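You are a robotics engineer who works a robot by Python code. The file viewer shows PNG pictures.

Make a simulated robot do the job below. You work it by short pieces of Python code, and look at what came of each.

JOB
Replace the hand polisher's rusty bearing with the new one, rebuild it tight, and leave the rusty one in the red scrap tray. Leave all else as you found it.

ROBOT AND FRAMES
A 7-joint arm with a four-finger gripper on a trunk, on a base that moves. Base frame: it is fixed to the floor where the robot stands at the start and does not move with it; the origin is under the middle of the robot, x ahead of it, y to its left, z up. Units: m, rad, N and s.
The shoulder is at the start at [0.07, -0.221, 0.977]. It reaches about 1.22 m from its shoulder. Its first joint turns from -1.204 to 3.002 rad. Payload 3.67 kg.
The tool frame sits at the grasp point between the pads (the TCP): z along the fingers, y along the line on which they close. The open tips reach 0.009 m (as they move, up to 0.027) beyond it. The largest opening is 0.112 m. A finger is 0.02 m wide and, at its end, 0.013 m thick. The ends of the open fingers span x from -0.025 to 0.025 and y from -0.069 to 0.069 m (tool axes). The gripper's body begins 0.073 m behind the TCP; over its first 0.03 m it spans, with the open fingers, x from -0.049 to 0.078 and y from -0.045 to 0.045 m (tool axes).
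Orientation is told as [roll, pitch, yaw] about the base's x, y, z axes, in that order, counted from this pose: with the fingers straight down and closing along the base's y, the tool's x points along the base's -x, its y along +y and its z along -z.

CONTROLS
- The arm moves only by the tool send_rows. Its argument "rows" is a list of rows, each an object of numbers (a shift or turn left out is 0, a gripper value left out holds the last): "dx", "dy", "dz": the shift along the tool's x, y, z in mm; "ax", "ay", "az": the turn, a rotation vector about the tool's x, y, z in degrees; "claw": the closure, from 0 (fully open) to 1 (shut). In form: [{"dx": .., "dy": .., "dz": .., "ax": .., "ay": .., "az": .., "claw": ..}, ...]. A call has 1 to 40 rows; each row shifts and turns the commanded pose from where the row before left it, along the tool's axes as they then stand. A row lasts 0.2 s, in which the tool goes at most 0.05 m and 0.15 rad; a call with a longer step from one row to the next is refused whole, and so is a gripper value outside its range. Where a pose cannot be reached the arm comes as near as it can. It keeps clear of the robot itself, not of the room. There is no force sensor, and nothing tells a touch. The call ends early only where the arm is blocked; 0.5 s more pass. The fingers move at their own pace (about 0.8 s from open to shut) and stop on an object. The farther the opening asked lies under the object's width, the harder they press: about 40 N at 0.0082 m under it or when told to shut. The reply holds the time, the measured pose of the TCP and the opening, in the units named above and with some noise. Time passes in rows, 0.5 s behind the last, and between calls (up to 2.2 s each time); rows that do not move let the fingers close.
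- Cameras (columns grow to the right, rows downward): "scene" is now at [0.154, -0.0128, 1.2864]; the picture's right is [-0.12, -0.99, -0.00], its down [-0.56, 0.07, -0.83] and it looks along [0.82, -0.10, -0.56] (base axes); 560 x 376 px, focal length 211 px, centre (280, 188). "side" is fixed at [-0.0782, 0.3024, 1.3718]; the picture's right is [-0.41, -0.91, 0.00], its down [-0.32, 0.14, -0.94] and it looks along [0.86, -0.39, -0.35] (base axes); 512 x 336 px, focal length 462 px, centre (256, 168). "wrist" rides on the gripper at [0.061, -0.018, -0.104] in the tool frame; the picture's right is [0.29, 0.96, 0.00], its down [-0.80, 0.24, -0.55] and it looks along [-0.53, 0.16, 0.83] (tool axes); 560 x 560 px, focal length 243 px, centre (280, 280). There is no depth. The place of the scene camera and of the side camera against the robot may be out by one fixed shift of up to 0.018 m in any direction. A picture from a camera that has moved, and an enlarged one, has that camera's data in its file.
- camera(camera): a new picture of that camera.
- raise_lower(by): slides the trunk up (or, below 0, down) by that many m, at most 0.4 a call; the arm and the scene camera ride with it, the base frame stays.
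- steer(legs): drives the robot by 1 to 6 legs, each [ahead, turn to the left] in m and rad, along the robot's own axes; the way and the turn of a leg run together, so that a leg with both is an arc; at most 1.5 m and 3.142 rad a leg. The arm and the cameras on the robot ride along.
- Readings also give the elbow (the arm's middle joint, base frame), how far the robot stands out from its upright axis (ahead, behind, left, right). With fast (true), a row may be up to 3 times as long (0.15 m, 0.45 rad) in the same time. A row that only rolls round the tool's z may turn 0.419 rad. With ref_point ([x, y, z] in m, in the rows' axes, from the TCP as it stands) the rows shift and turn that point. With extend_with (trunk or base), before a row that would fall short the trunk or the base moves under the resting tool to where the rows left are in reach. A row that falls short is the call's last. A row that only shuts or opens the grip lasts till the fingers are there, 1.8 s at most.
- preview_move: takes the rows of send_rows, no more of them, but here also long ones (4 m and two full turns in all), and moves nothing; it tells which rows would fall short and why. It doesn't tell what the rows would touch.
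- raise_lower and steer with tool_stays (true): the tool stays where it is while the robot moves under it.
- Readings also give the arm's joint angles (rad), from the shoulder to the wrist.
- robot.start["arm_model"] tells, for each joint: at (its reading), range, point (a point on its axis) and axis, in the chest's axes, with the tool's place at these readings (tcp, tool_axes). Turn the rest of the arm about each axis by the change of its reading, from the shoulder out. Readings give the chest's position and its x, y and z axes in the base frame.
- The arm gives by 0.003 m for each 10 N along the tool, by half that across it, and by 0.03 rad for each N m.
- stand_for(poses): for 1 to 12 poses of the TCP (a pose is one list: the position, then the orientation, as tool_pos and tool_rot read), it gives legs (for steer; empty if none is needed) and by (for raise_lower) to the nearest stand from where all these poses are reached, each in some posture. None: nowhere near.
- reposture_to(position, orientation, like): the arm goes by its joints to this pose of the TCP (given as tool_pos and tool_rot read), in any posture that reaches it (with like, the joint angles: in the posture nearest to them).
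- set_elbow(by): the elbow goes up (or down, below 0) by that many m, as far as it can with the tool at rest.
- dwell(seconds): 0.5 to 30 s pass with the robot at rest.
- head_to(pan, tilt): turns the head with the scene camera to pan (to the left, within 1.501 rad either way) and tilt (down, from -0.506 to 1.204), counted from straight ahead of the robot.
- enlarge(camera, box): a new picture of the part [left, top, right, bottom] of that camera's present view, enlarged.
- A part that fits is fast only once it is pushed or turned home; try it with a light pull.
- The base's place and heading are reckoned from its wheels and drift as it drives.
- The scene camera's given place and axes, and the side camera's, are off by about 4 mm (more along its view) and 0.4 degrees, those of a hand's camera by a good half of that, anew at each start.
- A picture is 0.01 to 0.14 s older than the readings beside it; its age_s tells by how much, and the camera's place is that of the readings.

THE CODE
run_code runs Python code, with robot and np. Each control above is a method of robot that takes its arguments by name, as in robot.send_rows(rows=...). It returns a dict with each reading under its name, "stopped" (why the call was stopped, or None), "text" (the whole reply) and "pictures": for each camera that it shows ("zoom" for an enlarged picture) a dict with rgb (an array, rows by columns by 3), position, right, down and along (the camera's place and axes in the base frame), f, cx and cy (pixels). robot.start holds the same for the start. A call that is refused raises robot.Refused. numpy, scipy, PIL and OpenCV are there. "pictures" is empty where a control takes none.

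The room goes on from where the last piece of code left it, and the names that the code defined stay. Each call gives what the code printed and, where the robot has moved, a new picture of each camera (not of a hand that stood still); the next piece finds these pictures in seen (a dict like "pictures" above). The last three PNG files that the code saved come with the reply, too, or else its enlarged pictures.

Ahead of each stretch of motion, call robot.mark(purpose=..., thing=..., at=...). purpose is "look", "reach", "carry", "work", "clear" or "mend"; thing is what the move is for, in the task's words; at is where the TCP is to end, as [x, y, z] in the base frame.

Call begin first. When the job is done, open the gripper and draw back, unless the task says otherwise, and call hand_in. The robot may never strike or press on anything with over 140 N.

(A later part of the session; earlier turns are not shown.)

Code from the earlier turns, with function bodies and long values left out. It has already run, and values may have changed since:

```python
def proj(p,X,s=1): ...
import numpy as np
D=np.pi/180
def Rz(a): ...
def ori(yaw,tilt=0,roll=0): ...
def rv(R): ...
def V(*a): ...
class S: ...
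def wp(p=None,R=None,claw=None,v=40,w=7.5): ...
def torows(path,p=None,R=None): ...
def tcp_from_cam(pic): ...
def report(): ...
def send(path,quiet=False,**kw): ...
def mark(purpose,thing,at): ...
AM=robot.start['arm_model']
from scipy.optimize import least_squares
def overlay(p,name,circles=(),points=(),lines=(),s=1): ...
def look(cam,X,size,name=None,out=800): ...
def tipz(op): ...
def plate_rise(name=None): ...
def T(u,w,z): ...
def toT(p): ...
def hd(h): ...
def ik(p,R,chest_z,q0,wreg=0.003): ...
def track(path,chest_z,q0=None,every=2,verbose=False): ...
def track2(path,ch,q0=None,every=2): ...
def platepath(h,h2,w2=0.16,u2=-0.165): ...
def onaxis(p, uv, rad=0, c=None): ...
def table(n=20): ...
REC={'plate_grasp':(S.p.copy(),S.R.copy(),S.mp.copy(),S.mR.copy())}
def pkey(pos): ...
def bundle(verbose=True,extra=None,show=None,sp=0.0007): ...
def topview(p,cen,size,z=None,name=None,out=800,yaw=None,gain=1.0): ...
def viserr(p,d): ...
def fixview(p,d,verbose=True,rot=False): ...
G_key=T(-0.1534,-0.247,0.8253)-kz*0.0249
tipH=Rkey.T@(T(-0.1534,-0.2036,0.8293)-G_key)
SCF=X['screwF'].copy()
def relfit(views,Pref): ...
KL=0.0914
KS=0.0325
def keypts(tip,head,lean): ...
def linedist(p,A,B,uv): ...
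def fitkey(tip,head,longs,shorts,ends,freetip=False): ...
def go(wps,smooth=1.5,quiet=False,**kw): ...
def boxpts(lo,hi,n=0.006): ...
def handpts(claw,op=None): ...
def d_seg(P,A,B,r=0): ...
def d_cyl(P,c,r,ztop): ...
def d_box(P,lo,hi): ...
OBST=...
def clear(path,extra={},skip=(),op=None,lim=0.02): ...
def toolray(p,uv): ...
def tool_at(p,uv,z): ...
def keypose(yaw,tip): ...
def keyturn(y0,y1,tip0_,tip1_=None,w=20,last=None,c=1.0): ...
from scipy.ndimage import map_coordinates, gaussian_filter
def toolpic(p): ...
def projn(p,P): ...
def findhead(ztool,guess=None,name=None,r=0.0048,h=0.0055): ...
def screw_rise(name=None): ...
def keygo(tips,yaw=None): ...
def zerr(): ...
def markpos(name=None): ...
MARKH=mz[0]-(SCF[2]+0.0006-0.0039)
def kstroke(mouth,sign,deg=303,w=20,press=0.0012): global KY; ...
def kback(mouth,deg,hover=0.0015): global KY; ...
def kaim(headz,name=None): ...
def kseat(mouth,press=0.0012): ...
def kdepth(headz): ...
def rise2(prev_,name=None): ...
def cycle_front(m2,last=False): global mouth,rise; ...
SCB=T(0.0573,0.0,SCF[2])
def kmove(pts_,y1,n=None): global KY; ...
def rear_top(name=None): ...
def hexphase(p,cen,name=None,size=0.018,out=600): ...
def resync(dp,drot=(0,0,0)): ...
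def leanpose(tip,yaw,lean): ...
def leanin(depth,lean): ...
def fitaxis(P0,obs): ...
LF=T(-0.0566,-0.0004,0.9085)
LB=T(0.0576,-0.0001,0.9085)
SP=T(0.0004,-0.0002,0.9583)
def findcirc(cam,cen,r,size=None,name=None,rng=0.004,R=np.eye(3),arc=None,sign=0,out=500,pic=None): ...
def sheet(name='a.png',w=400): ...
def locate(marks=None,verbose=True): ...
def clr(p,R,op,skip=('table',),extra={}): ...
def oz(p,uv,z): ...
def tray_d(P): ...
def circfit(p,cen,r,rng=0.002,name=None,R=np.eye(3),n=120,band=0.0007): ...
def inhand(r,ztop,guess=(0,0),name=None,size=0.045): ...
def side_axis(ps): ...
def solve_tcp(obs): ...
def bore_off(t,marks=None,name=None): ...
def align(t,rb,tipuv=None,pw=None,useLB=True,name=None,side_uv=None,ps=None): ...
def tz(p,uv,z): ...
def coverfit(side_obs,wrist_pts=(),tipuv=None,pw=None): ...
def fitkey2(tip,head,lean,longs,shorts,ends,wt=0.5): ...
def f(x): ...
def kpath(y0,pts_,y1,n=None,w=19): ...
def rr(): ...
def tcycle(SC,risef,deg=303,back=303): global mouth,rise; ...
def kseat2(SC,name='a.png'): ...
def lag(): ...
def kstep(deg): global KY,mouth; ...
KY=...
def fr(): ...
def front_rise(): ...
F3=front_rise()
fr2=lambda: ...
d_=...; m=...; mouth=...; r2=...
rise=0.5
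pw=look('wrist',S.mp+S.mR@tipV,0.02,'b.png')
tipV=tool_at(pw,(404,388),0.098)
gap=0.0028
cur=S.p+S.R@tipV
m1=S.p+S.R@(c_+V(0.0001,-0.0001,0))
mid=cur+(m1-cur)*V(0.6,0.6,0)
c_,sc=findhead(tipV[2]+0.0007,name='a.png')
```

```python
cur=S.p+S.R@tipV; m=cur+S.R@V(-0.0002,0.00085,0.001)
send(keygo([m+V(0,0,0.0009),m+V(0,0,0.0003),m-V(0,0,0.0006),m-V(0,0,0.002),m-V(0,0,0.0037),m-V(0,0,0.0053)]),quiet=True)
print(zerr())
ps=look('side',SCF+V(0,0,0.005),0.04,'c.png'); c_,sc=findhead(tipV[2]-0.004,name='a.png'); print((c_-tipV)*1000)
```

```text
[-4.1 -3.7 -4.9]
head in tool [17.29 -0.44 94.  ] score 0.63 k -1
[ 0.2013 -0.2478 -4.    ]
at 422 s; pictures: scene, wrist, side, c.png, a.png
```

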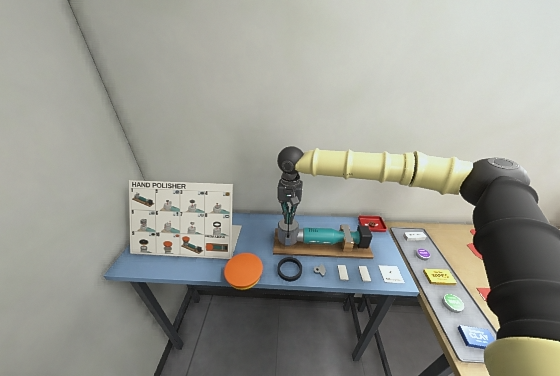

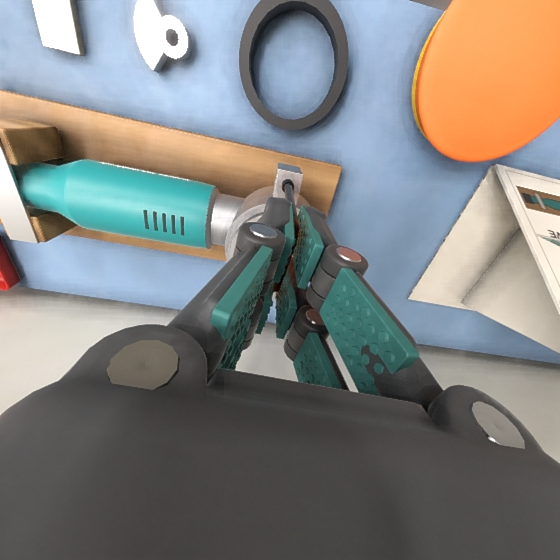

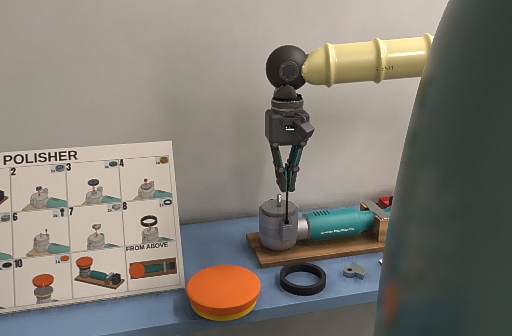

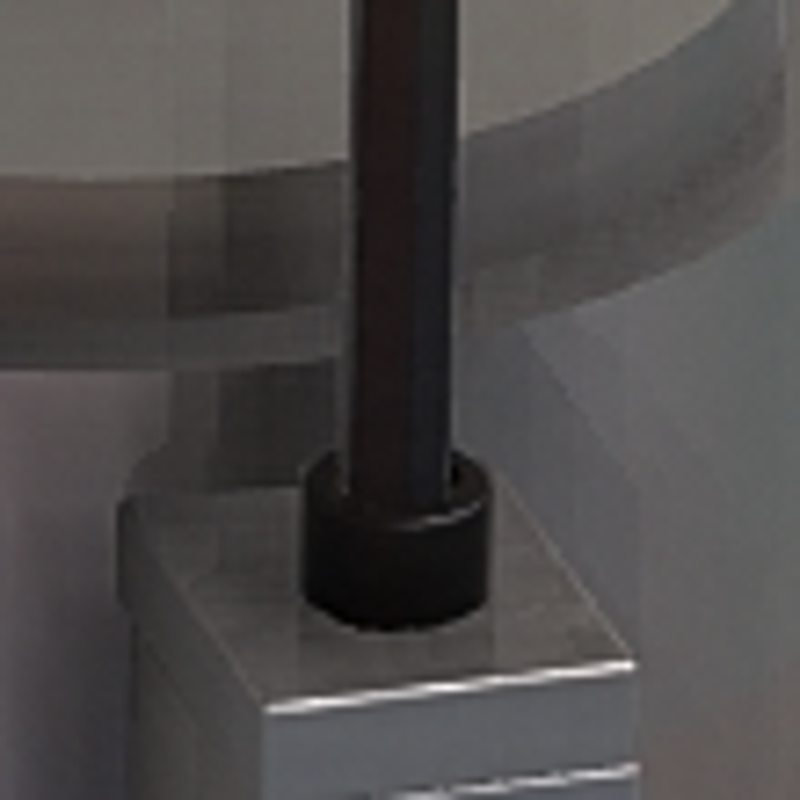

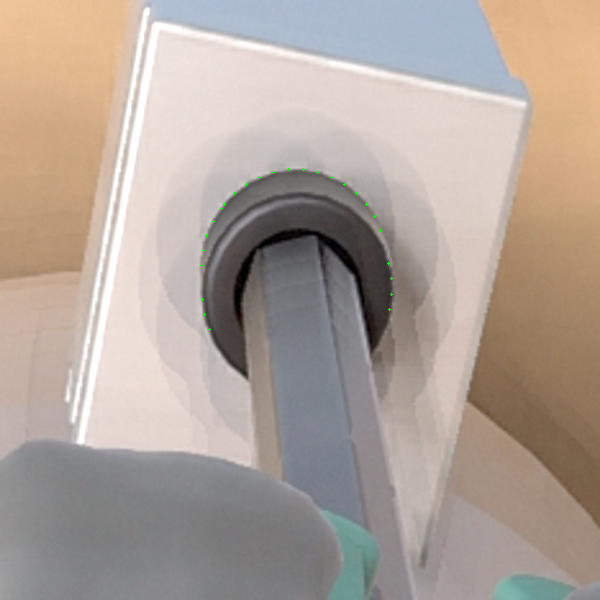

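```python
mouth=kstroke(m,-1,205,press=0.0016)
mouth=mouth-V(0,0,0.0003)
for dg in (12,10,8,6):
    l=kstep(dg)
    if l>1.3 or S.open>0.0057: break
ps=look('side',SCF+V(0,0,0.005),0.04,'c.png'); pw=look('wrist',S.mp+S.mR@(tipV-V(0,0,0.004)),0.03,'b.png'); print('depth',kdepth(SCF[2])*1000)
```

```text
stroke True lag -0.56 open 0.0051 zerr [-4.3 -4.5 -4.2]
KY -232.0 lag -0.29 tilt [ 0.   -0.27] open 0.0051 q7 2.096
KY -242.0 lag 0.14 tilt [-0.16 -0.36] open 0.0051 q7 2.264
KY -250.0 lag 0.25 tilt [-0.17 -0.29] open 0.0051 q7 2.398
KY -256.0 lag 0.27 tilt [-0.15 -0.18] open 0.0051 q7 2.499
depth 4.2999999999999705
at 427 s; pictures: scene, wrist, side, c.png, b.png
```

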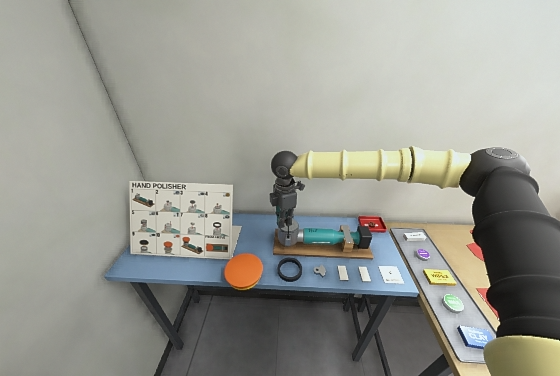

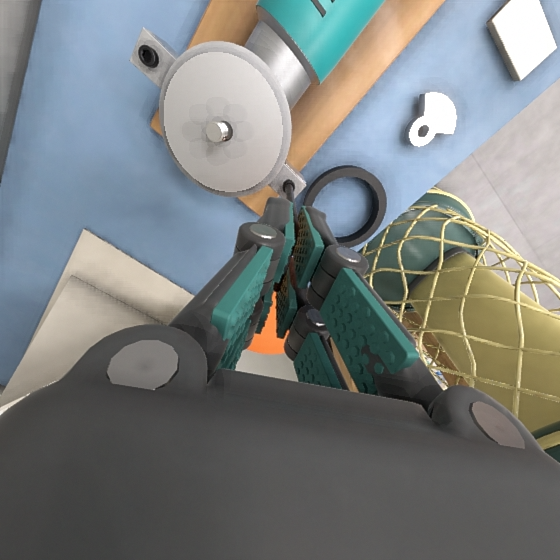

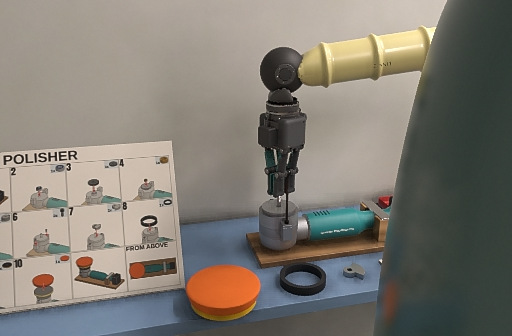

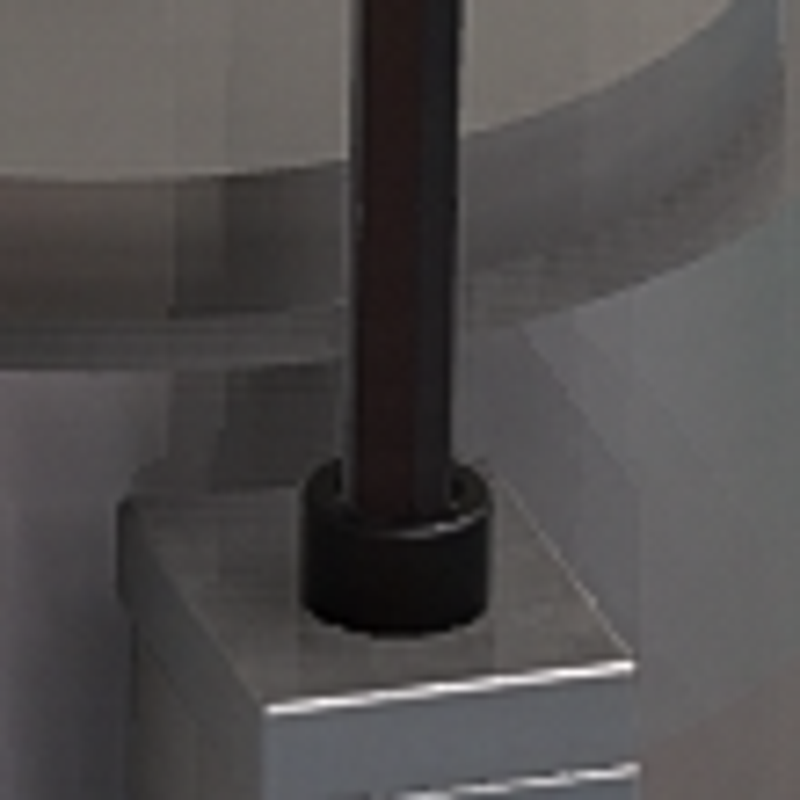

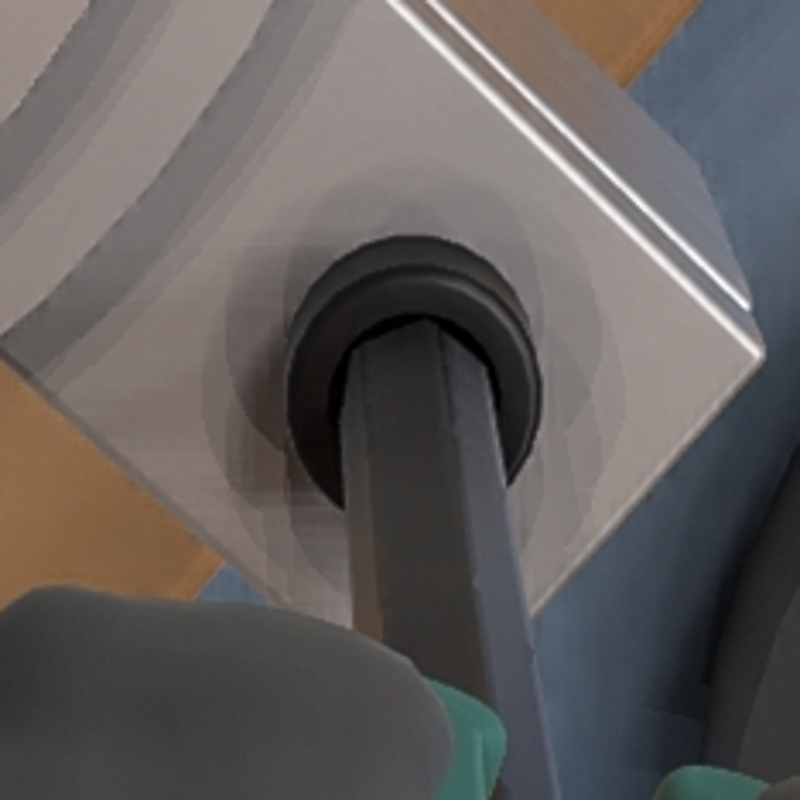

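```python
def lagn(n=12):
    v=[]
    for i in range(n):
        pic=robot.camera(camera='wrist')['pictures']['wrist']; p_,R_=tcp_from_cam(pic); v.append(np.r_[rv(R_@S.R.T)/D,(p_-S.p)*1000])
    v=np.array(v); return v.mean(0).round(2),v.std(0).round(2)
print(lagn())
def trueyaw():
    "hand's heading from two fixed points seen by the wrist camera"
    S.dbg=[]; pS,uvS,s1,_=findcirc('wrist',SP,0.004); pB,uvB,s2,_=findcirc('wrist',SCB,0.0048)
    return pS,uvS,pB,uvB
```

```text
(array([-0.15, -0.18,  0.27, -1.41,  2.32, -3.82]), array([0., 0., 0., 0., 0., 0.]))
at 427 s; pictures: none, as the robot has not moved
```

```python
def vlag():
    S.dbg=[]
    zt=tipV[2]-0.0042
    pB,uvB,s2,_=findcirc('wrist',SCB,0.0032,rng=0.004,sign=1)
    b=tz(pB,uvB,zt); f_,sc=findhead(zt); v=S.R@(b-f_); h=np.degrees(np.arctan2(v[1],v[0])); h0=np.degrees(np.arctan2(*(LB-LF)[1::-1]))
    print('   visual lag %.2f'%(h0-h),'span %.1f'%(np.linalg.norm(b-f_)*1000),'score %.2f'%s2); return h0-h
vlag(); sheet('a.png')
for dg in (8,8):
    l=kstep(dg); vlag()
    if l>1.5 or S.open>0.0057: break
pw=look('wrist',S.mp+S.mR@(tipV-V(0,0,0.004)),0.03,'b.png'); print('depth',kdepth(SCF[2])*1000)
```

```text
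head in tool [17.26  0.28 93.8 ] score 0.67 k -1
   visual lag 0.36 span 112.7 score 0.14
KY -264.0 lag 0.32 tilt [-0.01 -0.35] open 0.0051 q7 2.632
head in tool [17.27  0.41 93.8 ] score 0.68 k -1
   visual lag 0.52 span 112.7 score 0.14
KY -272.0 lag 0.17 tilt [-0.1  -0.28] open 0.0051 q7 2.77
head in tool [17.34  0.65 93.8 ] score 0.69 k -1
   visual lag 0.29 span 112.7 score 0.13
depth 4.2999999999999705
at 429 s; pictures: scene, wrist, side, a.png, b.png
```

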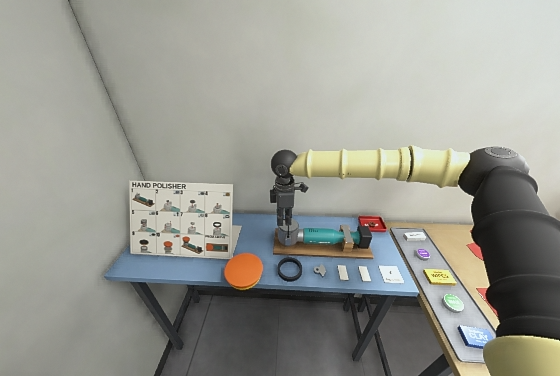

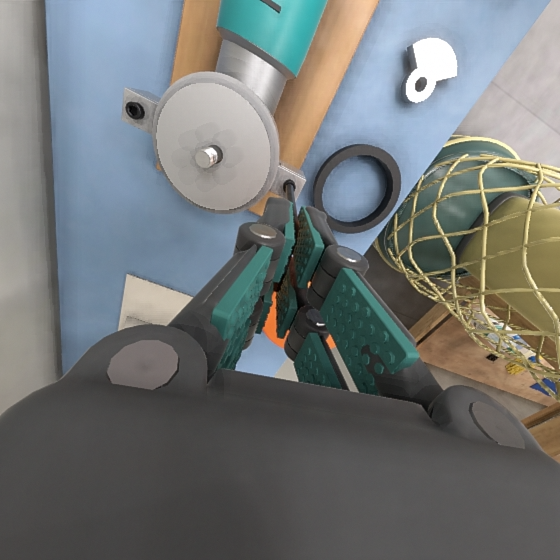

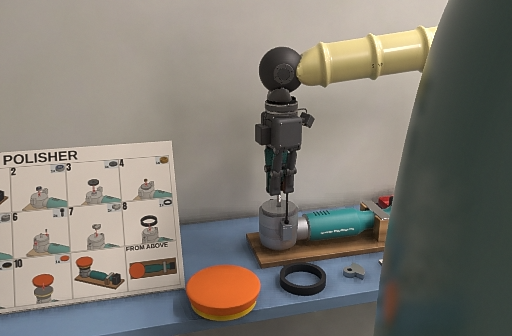

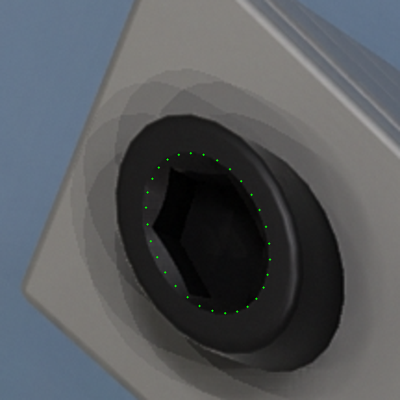

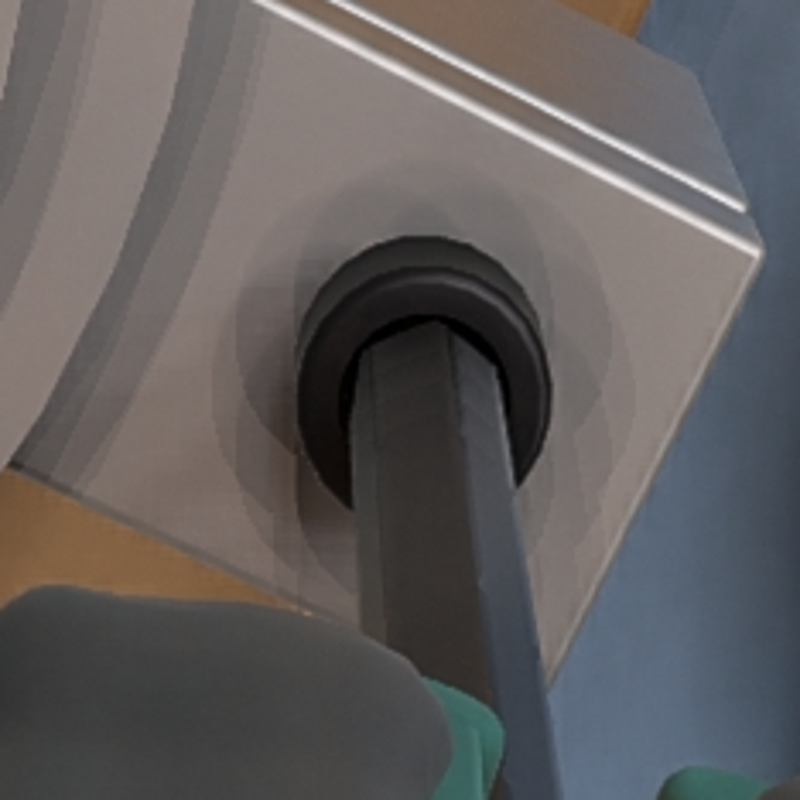

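```python
idx=[i for i,L in enumerate(S.log) if np.linalg.norm(L[5]-REC['key_grasp'][0])<0.003]
print(idx)
for i in range(idx[0]-2,idx[0]+18):
    L=S.log[i]; print(i,np.round(L[5],4),'z',np.round(L[6][:,2],2),'x',np.round(L[6][:,0],2),'q',np.round(L[3],2),'ch',np.round(L[4],3))
print(S.q,S.p,S.last['chest position'],AM['range'])
print(G_key,tipH)
```

```text
Traceback (most recent call last):
  File "code172", line 1, in <module>
    idx=[i for i,L in enumerate(S.log) if np.linalg.norm(L[5]-REC['key_grasp'][0])<0.003]
                                                         ~~~~^~~~~~~~~~~~~~~~~~~~
TypeError: unsupported operand type(s) for -: 'NoneType' and 'float'
at 429 s; pictures: none, as the robot has not moved
```

```python
idx=[i for i,L in enumerate(S.log) if L[5] is not None and np.linalg.norm(L[5]-REC['key_grasp'][0])<0.003]
print(idx)
for i in range(idx[0]-2,idx[0]+18):
    L=S.log[i]; print(i,np.round(L[5],4),'z',np.round(L[6][:,2],2),'x',np.round(L[6][:,0],2),'q',np.round(L[3],2),'ch',np.round(L[4],3))
print(S.q,S.p,S.last['chest position'],AM['range'])
print(G_key,tipH)
print('plate'); 
idx=[i for i,L in enumerate(S.log) if L[5] is not None and np.linalg.norm(L[5]-REC['plate_grasp'][0])<0.003]
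for i in range(idx[0]-4,idx[0]+14):
    L=S.log[i]; print(i,np.round(L[5],4),'z',np.round(L[6][:,2],2),'x',np.round(L[6][:,0],2),'q',np.round(L[3],2),'ch',np.round(L[4],3))
```

```text
[34, 35]
32 [ 0.5931 -0.2193  0.847 ] z [ 0.  0. -1.] x [-0.98  0.18  0.  ] q [ 1.22  0.97  1.64  2.09  1.29  1.48 -1.84] ch [-0.021 -0.001  1.233]
33 [ 0.5481 -0.344   0.898 ] z [ 0.02  0.14 -0.99] x [0.18 0.97 0.14] q [ 1.15  1.31  1.78  2.18  1.44  1.35 -0.53] ch [-0.021 -0.002  1.235]
34 [ 0.5526 -0.3394  0.85  ] z [ 0.02  0.14 -0.99] x [0.18 0.97 0.14] q [ 1.08  1.28  1.76  2.14  1.38  1.29 -0.54] ch [-0.021 -0.001  1.237]
35 [ 0.5526 -0.3394  0.85  ] z [ 0.02  0.14 -0.99] x [0.18 0.97 0.14] q [ 1.08  1.27  1.76  2.14  1.38  1.29 -0.54] ch [-0.021 -0.001  1.237]
36 [ 0.6735 -0.1179  0.973 ] z [ 0.93  0.33 -0.14] x [-0.13 -0.05 -0.99] q [ 1.21  1.    1.4   2.3  -0.43  1.   -1.41] ch [-0.021  0.     1.237]
37 [ 0.6747 -0.1176  0.9693] z [ 0.93  0.33 -0.14] x [-0.13 -0.05 -0.99] q [ 1.21  1.    1.4   2.29 -0.44  1.   -1.4 ] ch [-0.021  0.     1.237]
38 [ 0.6744 -0.118   0.9631] z [ 0.93  0.33 -0.14] x [-0.13 -0.05 -0.99] q [ 1.2   1.    1.4   2.28 -0.46  1.   -1.4 ] ch [-0.022  0.     1.237]
39 [ 0.6744 -0.118   0.9641] z [ 0.93  0.33 -0.14] x [-0.13 -0.05 -0.99] q [ 1.2   1.    1.4   2.28 -0.46  1.   -1.4 ] ch [-0.021  0.     1.237]
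40 [ 0.6744 -0.118   0.9641] z [ 0.93  0.33 -0.14] x [-0.13 -0.05 -0.99] q [ 1.2   0.99  1.4   2.28 -0.46  1.   -1.4 ] ch [-0.021  0.     1.237]
41 [ 0.6744 -0.118   0.9641] z [ 0.93  0.33 -0.14] x [-0.13 -0.05 -0.99] q [ 1.2   1.    1.4   2.28 -0.46  1.   -1.39] ch [-0.021  0.     1.237]
42 [ 0.6799 -0.0885  1.0524] z [ 0.06 -0.06 -1.  ] x [ 0.33 -0.94  0.08] q [1.54 0.66 1.68 1.91 1.5  1.71 2.46] ch [-0.021  0.     1.239]
43 [ 0.6822 -0.0909  1.0126] z [ 0.06 -0.06 -1.  ] x [ 0.33 -0.94  0.08] q [1.49 0.67 1.66 1.91 1.45 1.67 2.46] ch [-0.021  0.     1.239]
44 [ 0.6822 -0.0909  1.0126] z [ 0.06 -0.06 -1.  ] x [ 0.33 -0.94  0.08] q [1.49 0.67 1.66 1.91 1.45 1.67 2.46] ch [-0.021  0.     1.239]
45 [ 0.6799 -0.1026  1.0127] z [ 0.  0. -1.] x [ 0.81 -0.58  0.  ] q [1.48 0.71 1.68 1.9  1.52 1.64 1.81] ch [-0.023 -0.002  1.237]
46 [ 0.7051 -0.1008  1.0135] z [ 0.  0. -1.] x [-0.71 -0.7   0.  ] q [ 1.53  0.68  1.63  1.83  1.56  1.61 -2.78] ch [-0.021  0.     1.234]
47 [ 0.6901 -0.0961  1.0212] z [ 0.  0. -1.] x [ 0.2  -0.98  0.  ] q [1.51 0.69 1.67 1.87 1.54 1.64 2.55] ch [-0.021  0.     1.234]
48 [ 0.6896 -0.0949  1.0124] z [ 0.  0. -1.] x [ 0.2  -0.98  0.  ] q [1.5  0.68 1.66 1.87 1.53 1.64 2.55] ch [-0.022 -0.001  1.234]
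49 [ 0.7045 -0.0995  1.0131] z [ 0.  0. -1.] x [-0.71 -0.7   0.  ] q [ 1.53  0.68  1.62  1.83  1.55  1.61 -2.77] ch [-0.022 -0.     1.237]
50 [ 0.6896 -0.0949  1.0197] z [ 0.  0. -1.] x [ 0.2  -0.98  0.  ] q [1.51 0.69 1.66 1.87 1.54 1.63 2.54] ch [-0.021 -0.     1.238]
51 [ 0.6895 -0.0962  1.0147] z [ 0.  0. -1.] x [ 0.2  -0.98  0.  ] q [1.5  0.69 1.66 1.87 1.54 1.62 2.55] ch [-0.021 -0.     1.238]
[1.735 0.67  1.358 1.859 1.658 1.428 2.77 ] [ 0.6939 -0.0943  1.0195] [-0.0222, -0.0011, 1.2386] [[-1.15192, 2.96706], [-0.40143, 2.56563], [-2.56563, 2.56563], [0.03491, 2.51327], [-2.86234, 2.86234], [-2.00713, 2.00713], [-3.00197, 3.00197]]
[ 0.5526 -0.3394  0.85  ] [0.0435 0.     0.027 ]
plate
9 [ 0.7498 -0.1217  1.0061] z [ 0.  0. -1.] x [-0.77 -0.64  0.  ] q [ 2.01  0.65  1.46  1.66  1.93  1.7  -2.82] ch [ 0.    -0.001  0.977]
10 [ 0.7498 -0.1217  1.0073] z [ 0.  0. -1.] x [-0.77 -0.64  0.  ] q [ 2.01  0.65  1.46  1.65  1.93  1.7  -2.82] ch [-0.    -0.001  0.976]
11 [ 0.7498 -0.1217  1.0073] z [ 0.  0. -1.] x [-0.77 -0.64  0.  ] q [ 2.    0.65  1.47  1.66  1.93  1.7  -2.82] ch [-0.021 -0.001  1.175]
12 [ 0.6383 -0.1217  0.975 ] z [ 1.  0. -0.] x [-0.  1. -0.] q [ 1.41  0.84  1.21  2.4  -0.43  1.63  0.24] ch [-0.022  0.     1.177]
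13 [ 0.6708 -0.12    0.9748] z [ 1.  0. -0.] x [-0.  1. -0.] q [ 1.43  0.83  1.22  2.34 -0.4   1.58  0.26] ch [-0.022 -0.     1.177]
14 [ 0.6708 -0.12    0.9748] z [ 1.  0. -0.] x [-0.  1. -0.] q [ 1.43  0.83  1.22  2.34 -0.4   1.58  0.26] ch [-0.022 -0.     1.177]
15 [ 0.6708 -0.12    0.9968] z [ 1.  0. -0.] x [-0.  1. -0.] q [ 1.46  0.83  1.25  2.36 -0.35  1.58  0.23] ch [-0.022 -0.001  1.173]
16 [0.5344 0.0595 0.875 ] z [ 1.    0.09 -0.  ] x [-0.09  1.   -0.  ] q [ 1.    0.46  1.3   2.3  -0.71  1.83  0.02] ch [-0.023 -0.001  1.175]
17 [0.5344 0.0595 0.875 ] z [ 1.    0.09 -0.  ] x [-0.09  1.   -0.  ] q [ 0.96  0.46  1.25  2.21 -0.77  1.79  0.1 ] ch [-0.022  0.     1.234]
18 [0.5344 0.0595 0.8465] z [ 1.    0.09 -0.  ] x [-0.09  1.   -0.  ] q [ 0.93  0.45  1.23  2.16 -0.8   1.78  0.13] ch [-0.022  0.     1.234]
19 [0.5344 0.0595 0.8465] z [ 1.    0.09 -0.  ] x [-0.09  1.   -0.  ] q [ 0.94  0.45  1.23  2.16 -0.8   1.78  0.14] ch [-0.022  0.     1.234]
20 [0.5016 0.0567 0.8465] z [ 1.    0.09 -0.  ] x [-0.09  1.   -0.  ] q [ 0.85  0.47  1.26  2.2  -0.88  1.78  0.08] ch [-0.022  0.     1.234]
21 [ 0.7483 -0.1208  0.985 ] z [ 0.  0. -1.] x [-0.98  0.18  0.  ] q [ 1.42  0.67  1.73  1.72  1.46  1.65 -1.92] ch [-0.02  -0.001  1.233]
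22 [ 0.7483 -0.1204  0.9415] z [ 0.  0. -1.] x [-0.98  0.18  0.  ] q [ 1.37  0.66  1.71  1.71  1.41  1.6  -1.92] ch [-0.021 -0.001  1.236]
23 [ 0.7483 -0.1204  0.9415] z [ 0.  0. -1.] x [-0.98  0.18  0.  ] q [ 1.37  0.66  1.7   1.71  1.41  1.6  -1.92] ch [-0.022 -0.001  1.236]
24 [ 0.7483 -0.1204  0.9555] z [ 0.  0. -1.] x [-0.98  0.18  0.  ] q [ 1.38  0.67  1.72  1.72  1.42  1.62 -1.92] ch [-0.022 -0.001  1.235]
25 [ 0.6107 -0.1056  0.8385] z [ 0.  0. -1.] x [-0.98  0.18  0.  ] q [ 1.23  0.75  1.62  2.01  1.26  1.51 -1.7 ] ch [-0.023 -0.     1.234]
26 [ 0.6107 -0.1056  0.8385] z [ 0.  0. -1.] x [-0.98  0.18  0.  ] q [ 1.23  0.75  1.62  2.01  1.26  1.51 -1.7 ] ch [-0.021 -0.     1.235]
at 429 s; pictures: none, as the robot has not moved
```

```python
resync(V(-0.0003,0.0008,-0.0040),(0,0,-0.6))
KY-=0.6
h=KY+4+360-90+2; print(h)
Rh=ori(h,82,0); tipW=SCF-V(0,0,0.0042)
Gh=tipW-Rh@tipH; print(Gh)
kl_=tipW+V(0,0,KL)+hd(h+90)*0.008
OBST['key']=lambda P:np.minimum(d_seg(P,tipW,kl_,0.003),d_seg(P,kl_,kl_+hd(h+90)*KS,0.003))
def regrip_path(p0,n=17):
    pre=Gh-Rh[:,2]*0.045
    ctrl=np.array([p0+V(0,0,0.04),p0+V(-0.03,0,0.06),pre+V(-0.005,0,0.07),pre])
    out=[(p0+V(0,0,0.015),S.R@Rz(-4*D),0.8),(p0+V(0,0,0.032),S.R@Rz(-4*D),0.8)]
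    r0=h-(KY+4)
    for s in np.linspace(0,1,n+1)[1:]:
        a=0.6*s+0.4*(3*s**2-2*s**3)
        p=(1-a)**3*ctrl[0]+3*(1-a)**2*a*ctrl[1]+3*(1-a)*a**2*ctrl[2]+a**3*ctrl[3]
        out.append((p,ori(h,82*a,r0*(1-a)),0.72))
    return out
path=regrip_path(S.p+V(0,0,0.0012))
print(np.round([np.linalg.norm([r.get(k,0) for k in('ax','ay','az')]) for r in torows(path)],1))
c0=S.c; S.c=0.8; m=clear(path[1:],lim=0.04); S.c=c0
qs,e,el=track2(path,np.array(S.last['chest position']),S.q,every=1); print(np.round(qs[::2],2)); print(np.max(e))
print(robot.preview_move(rows=torows(path))['text'])
```

```text
3.3999999999999773
[ 0.6723 -0.1122  0.9628]
[ 4.   0.  11.2 13.2 15.  16.6 17.8 18.8 19.5 19.9 20.  19.9 19.5 18.8 17.8 16.6 15.  13.2 11.2]
clearance mm {'lugs': (35.5, 17), 'key': (5.1, 0)} of 18
[[ 1.75  0.67  1.37  1.86  1.68  1.45  2.71]
 [ 1.78  0.69  1.39  1.89  1.66  1.45  2.55]
 [ 1.8   0.72  1.38  2.    1.52  1.39  2.16]
 [ 1.83  0.76  1.33  2.12  1.33  1.32  1.71]
 [ 1.88  0.78  1.23  2.24  1.09  1.26  1.24]
 [ 1.95  0.77  1.06  2.34  0.79  1.22  0.8 ]
 [ 2.03  0.69  0.84  2.41  0.46  1.26  0.43]
 [ 2.08  0.53  0.61  2.43  0.18  1.39  0.12]
 [ 2.08  0.31  0.43  2.41  0.04  1.57 -0.12]
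 [ 2.04  0.13  0.31  2.38  0.02  1.74 -0.33]]
9.441238654399397e-06
every row is in reach
at 429 s; pictures: scene, wrist, side
```

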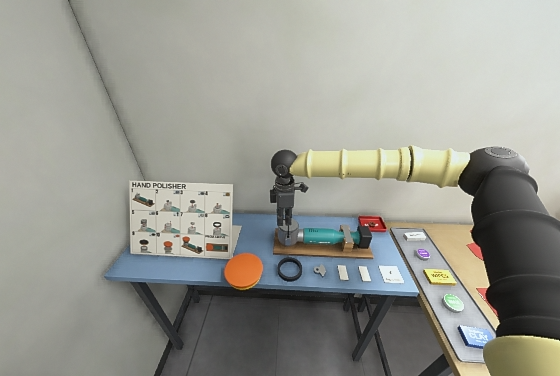

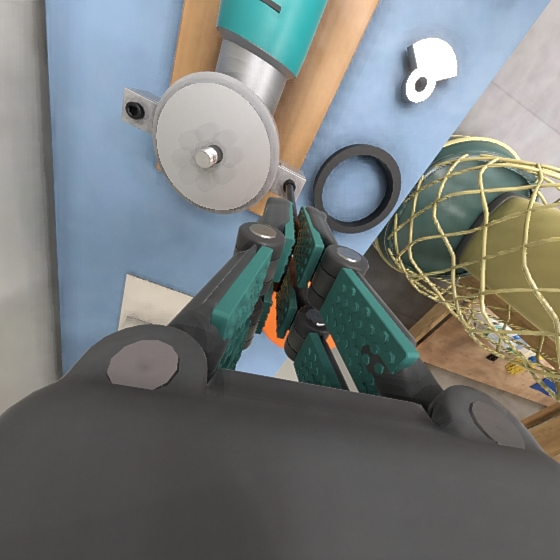

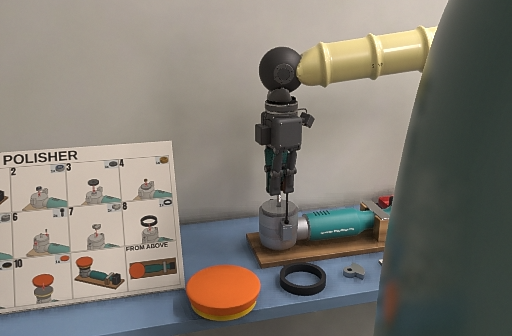

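```python
mark('carry','hex key',S.p)
cur=S.p+S.R@tipV; p_,R_=keypose(KY+4,cur+V(0,0,0.0008)); KY+=4
send([(p_,R_,1.0),(p_,R_,0.96),(p_,R_,0.94),(p_,R_,0.92),(p_,R_,0.9),(p_,R_,0.87),(p_,R_,0.83),(p_,R_,0.8)])
ps=look('side',SCF+V(0,0,0.045),0.13,'a.png'); pw=look('wrist',S.mp+S.mR@V(0.012,0,0.03),0.09,'b.png'); p2=look('side',SCF+V(0,0,0.005),0.04,'c.png')
```

```text
t 430.9 stopped None | meas [ 0.6935 -0.0938  1.014 ] rpy [-0.13 -0.06 91.4 ] | meas-cmd mm [ 1.11 -0.29 -2.26] deg [ 0.07 -0.13 -0.  ] | open 0.0225 
   q [1.735 0.672 1.356 1.862 1.66  1.426 2.716] elbow [0.4742, -0.5173, 1.2996] chest z 1.2388 base [-0.023, 0.0029, -0.001]
at 431 s; pictures: scene, wrist, side, a.png, b.png, c.png
```

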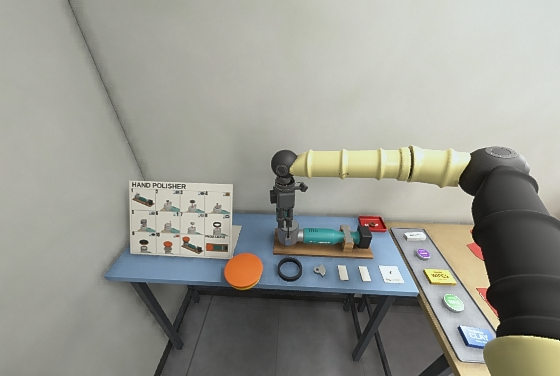

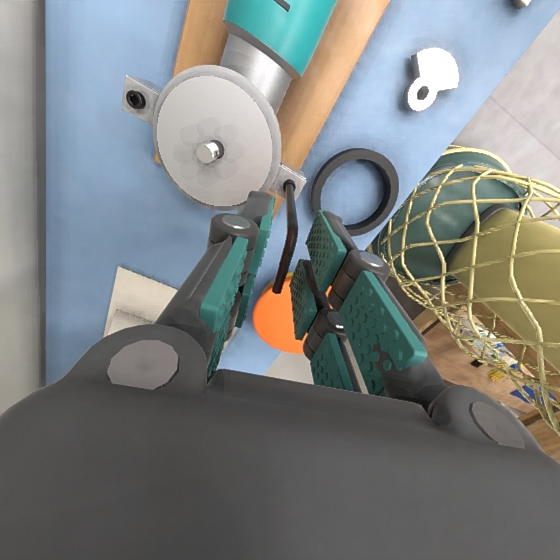

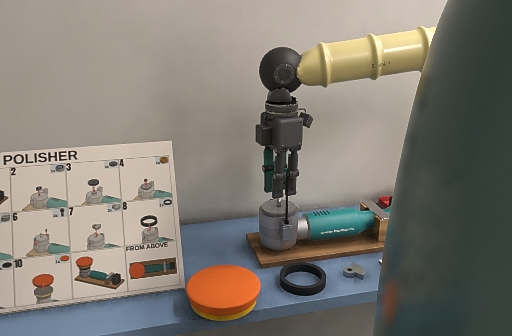

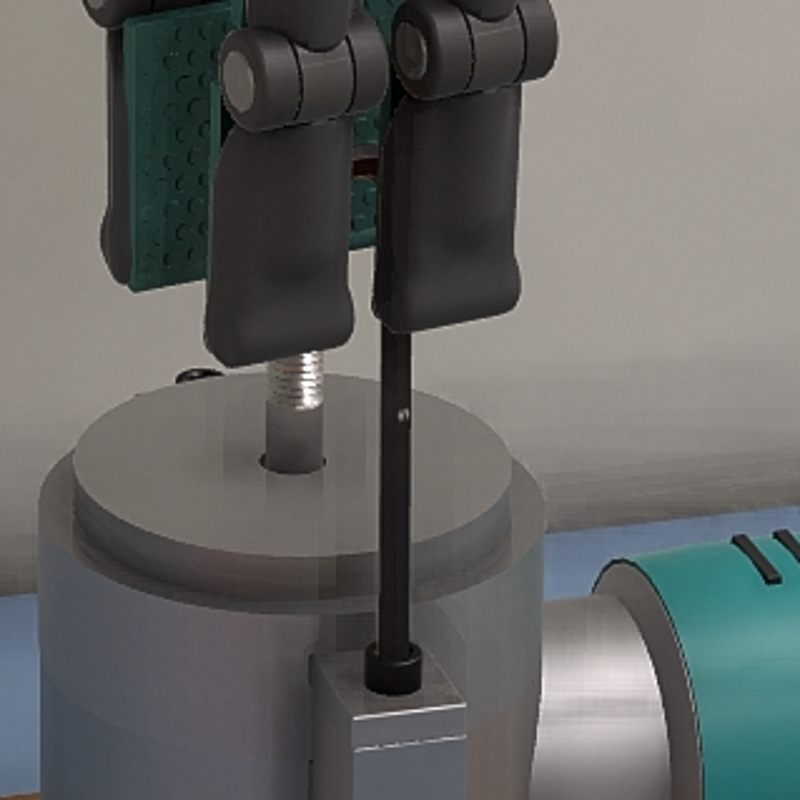

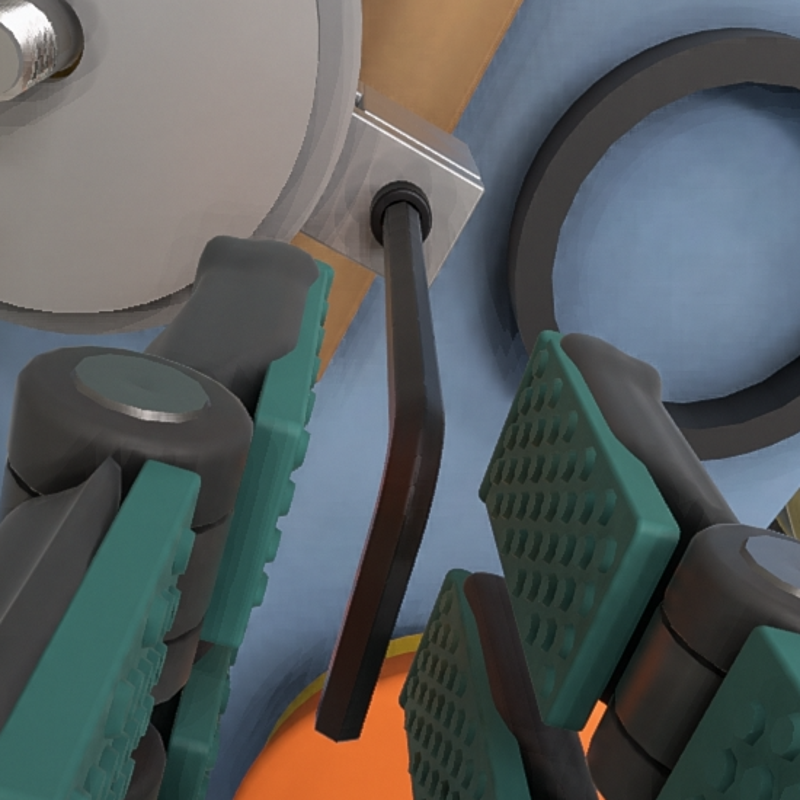

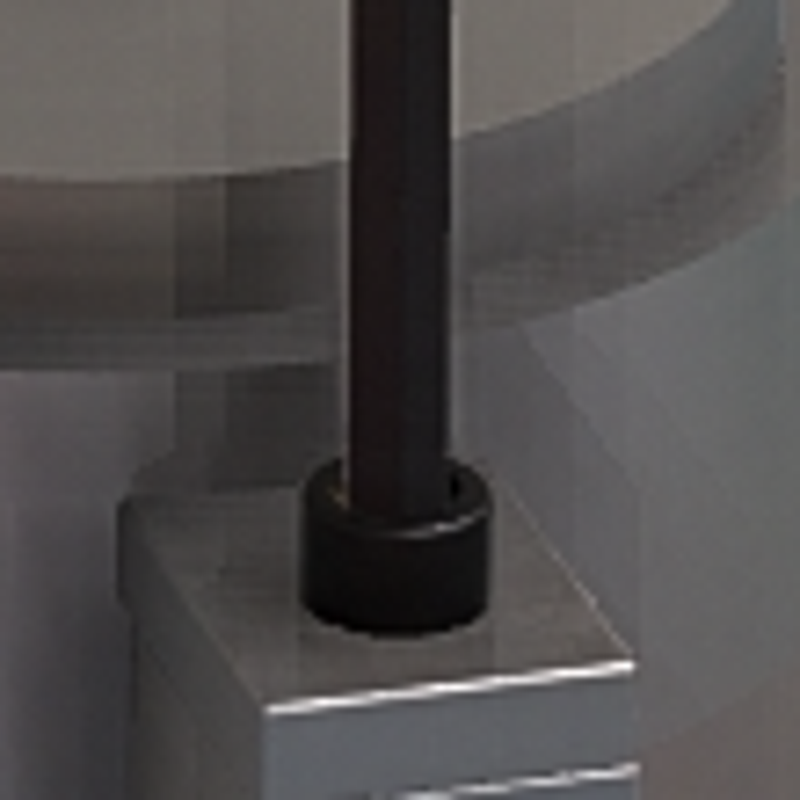

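```python
h=0.5; Rh=ori(h,82,0); Gh=tipW-Rh@tipH
def regrip_path(p0,n=16):
    pre=Gh-Rh[:,2]*0.042
    ctrl=np.array([p0+V(0,0,0.042),p0+V(-0.03,0,0.06),pre+V(-0.005,0,0.07),pre])
    out=[(p0+V(0,0,0.012),S.R,0.8),(p0+V(0,0,0.034),S.R,0.8)]
    r0=h-KY
    for s in np.linspace(0,1,n+1)[1:]:
        a=0.5*s+0.5*(3*s**2-2*s**3)
        p=(1-a)**3*ctrl[0]+3*(1-a)**2*a*ctrl[1]+3*(1-a)*a**2*ctrl[2]+a**3*ctrl[3]
        out.append((p,ori(h,82*a,r0*(1-a)),0.78))
    return out
path=regrip_path(S.p,18)
print(np.round([np.linalg.norm([r.get(k,0) for k in('ax','ay','az')]) for r in torows(path)],1))
m=clear(path[1:],lim=0.04); m2=clear(path[3:],lim=0.04)
txt=robot.preview_move(rows=torows(path))['text']; print(txt)
if m>0.003 and 'every row' in txt:
    mark('reach','hex key',Gh)
    send(path,fast=True)
    ps=look('side',SCF+V(0,0,0.045),0.13,'a.png'); pw=look('wrist',SCF+V(0,0,0.04),0.12,'b.png'); pc=look('scene',SCF+V(0,0,0.045),0.13,'c.png')
```

```text
[ 0.   0.   9.1 11.4 13.4 15.1 16.6 17.7 18.6 19.2 19.5 19.5 19.2 18.6 17.7 16.6 15.1 13.4 11.4  9.1]
clearance mm {'lugs': (32.4, 18), 'key': (8.0, 0)} of 19
clearance mm {'lugs': (32.4, 16), 'key': (5.3, 0)} of 17
every row is in reach
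t 435.3 stopped None | meas [ 0.6296 -0.1118  0.9671] rpy [  0.59 -82.27   0.02] | meas-cmd mm [-1.06 -0.25 -1.54] deg [ 0.08 -0.27  0.11] | open 0.0243 
   q [ 2.033  0.091  0.325  2.36   0.099  1.759 -0.302] elbow [0.5282, -0.2588, 1.4414] chest z 1.2395 base [-0.023, 0.0029, -0.001]
at 435 s; pictures: scene, wrist, side, a.png, b.png, c.png
```

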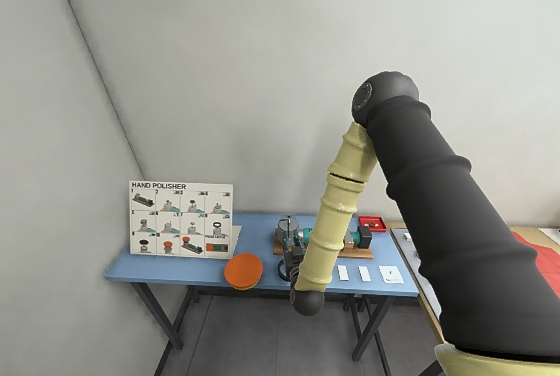

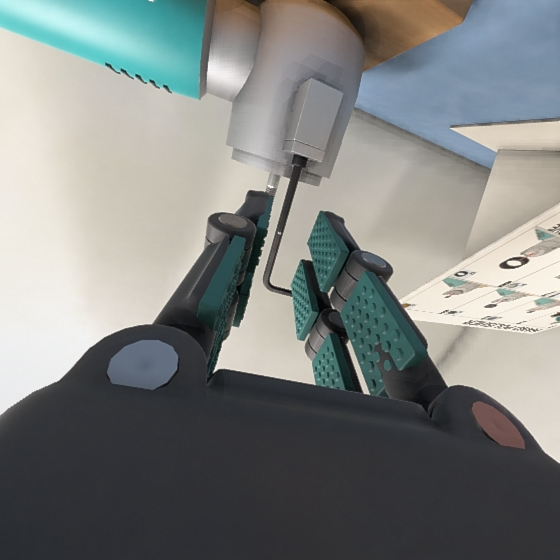

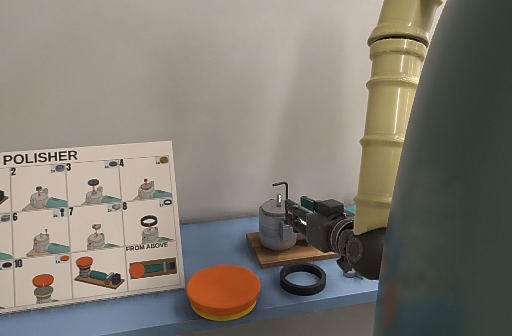

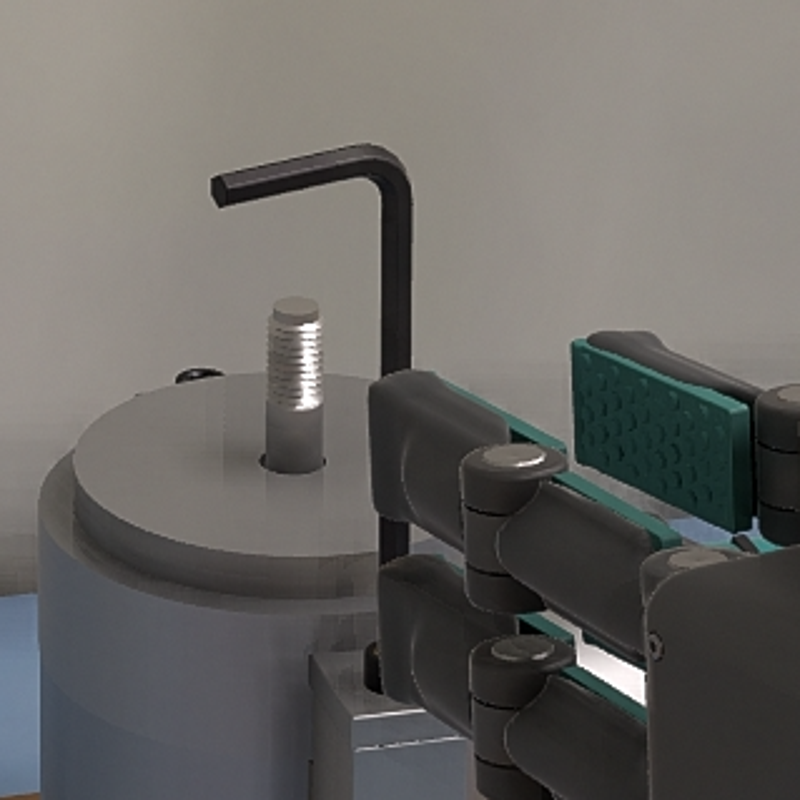

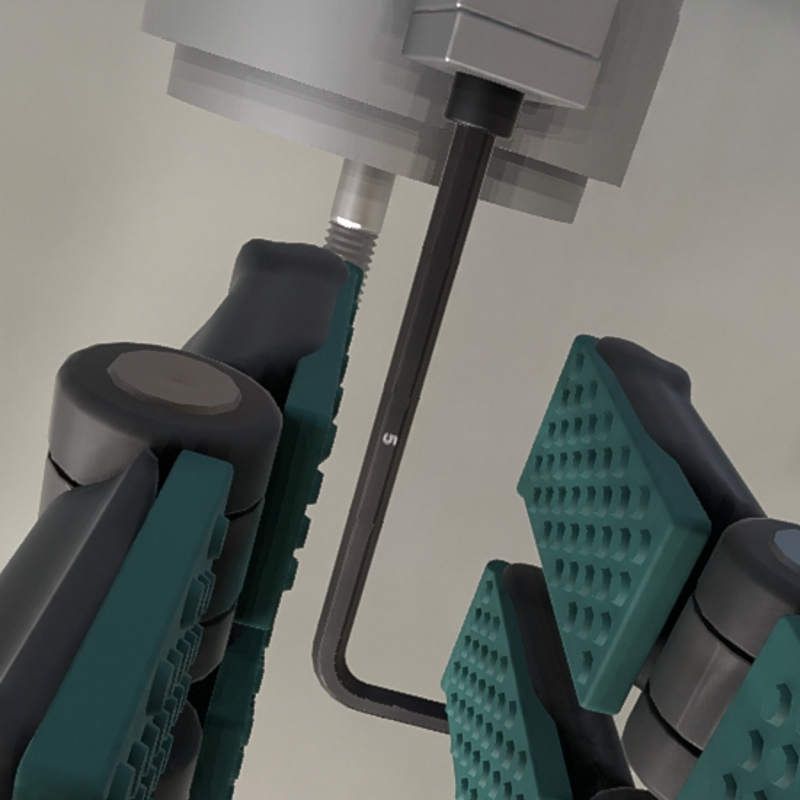

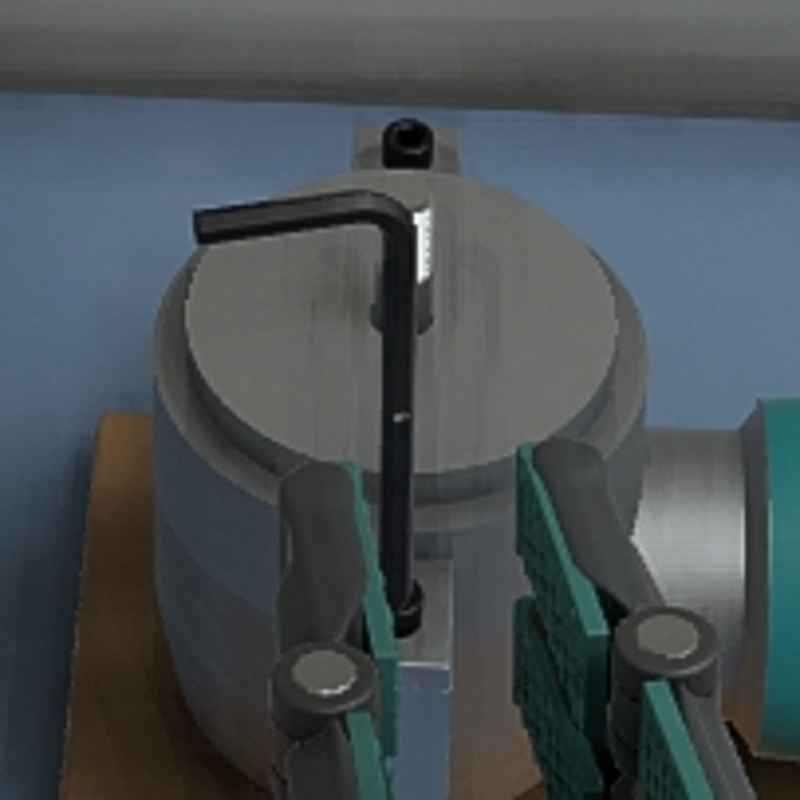

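```python
kl=[(ps,(397,220)),(ps,(396,300)),(ps,(396,360)),(ps,(394,540)),(pc,(399,260)),(pc,(398,400)),(pc,(396,560))]
ks=[(ps,(340,165)),(ps,(260,183)),(pc,(330,210)),(pc,(240,223))]
kt,kcn,ke,KR=fitkey2(tipW,91,(1.5,0),kl,ks,[(ps,(218,191)),(pc,(197,228))],wt=3)
wl=[(470,150),(441,255),(413,350),(375,487),(350,575),(333,640)]; ws=[(380,703),(435,718)]
mk=kt+KR@V(0,0.0025,MARKH)
def f(x):
    q=dict(pw); q['position']=pw['position']+x/1000
    r=[linedist(q,kt,kcn,u) for u in wl]+[linedist(q,kcn,ke,u) for u in ws]
    for P_,uv in ((SCF-V(0,0,0.003),(483,108)),(mk,(390,439))): r+=list((proj(q,P_)-V(*uv))*((P_-q['position'])@q['along'])/q['f']*1000*0.7)
    return np.array(r+list(x*0.2))
s=least_squares(f,np.zeros(3)); print(s.x.round(2),s.fun.round(2))
tp=S.mp+s.x/1000; print('true-cmd',np.round((tp-S.p)*1000,2))
print('corner in tool',np.round(S.mR.T@(kcn-tp)*1000,2),'tip',np.round(S.mR.T@(kt-tp)*1000,2),'end',np.round(S.mR.T@(ke-tp)*1000,2))
op=S.open; P_=[tp+S.mR@V(a,b*(op/2+0.001),tipz(op)) for a in (-0.025,-0.005,0.005,0.025) for b in (-1,1)]
overlay(ps,'b.png',points=P_,lines=[(kt,kcn),(kcn,ke)])
```

```text
head 92.7 lean 0.39 -1.11 tip shift [-0.07 -0.02  0.02] res [-0.21 -0.11 -0.16  0.03  0.25  0.   -0.14 -0.6  -0.37  0.03  0.34  0.05  0.47  0.27 -0.33 -0.06 -0.02  0.14]
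[ 3.12  0.72 -2.1 ] [-0.27 -0.09 -0.14  0.08  0.15  0.38 -0.14 -0.34  0.13  0.   -0.19  0.5   0.62  0.14 -0.42]
true-cmd [ 2.07  0.47 -3.64]
corner in tool [-50.27   0.16  55.6 ] tip [40.51 -0.65 66.16] end [-49.85  32.63  54.48]
at 435 s; pictures: b.png
```

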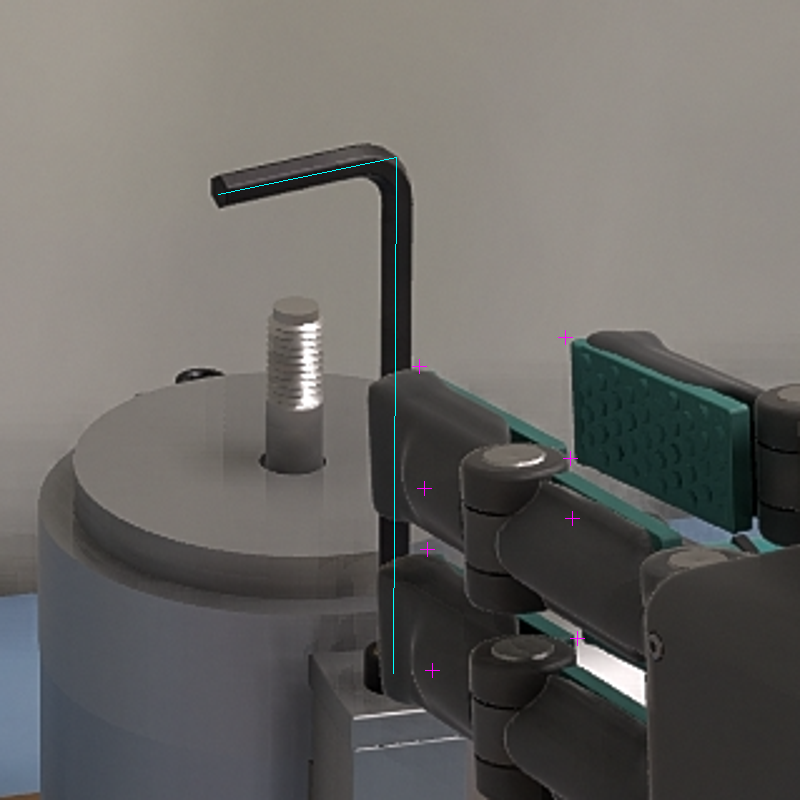

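```python
tip_cmd=S.p+S.R@V(0.041,-0.0003,0.0675)
h=2.0; Rh=ori(h,82,0); Gh=tip_cmd-Rh@tipH
go([wp(Gh,Rh,0.86,v=14)],smooth=0.8,quiet=True)
pw=look('wrist',SCF+V(0,0,0.04),0.12,'b.png'); ps=look('side',SCF+V(0,0,0.045),0.13,'a.png'); report()
```

```text
t 436.8 stopped None | meas [ 0.6725 -0.1135  0.9653] rpy [  1.14 -82.05   0.79] | meas-cmd mm [ 1.37 -1.46 -0.2 ] deg [ 0.16 -0.05 -0.08] | open 0.0158 
   q [ 2.053  0.098  0.3    2.285  0.065  1.655 -0.298] elbow [0.5217, -0.2622, 1.4497] chest z 1.2395 base [-0.023, 0.0029, -0.001]
at 437 s; pictures: scene, wrist, side, b.png, a.png
```

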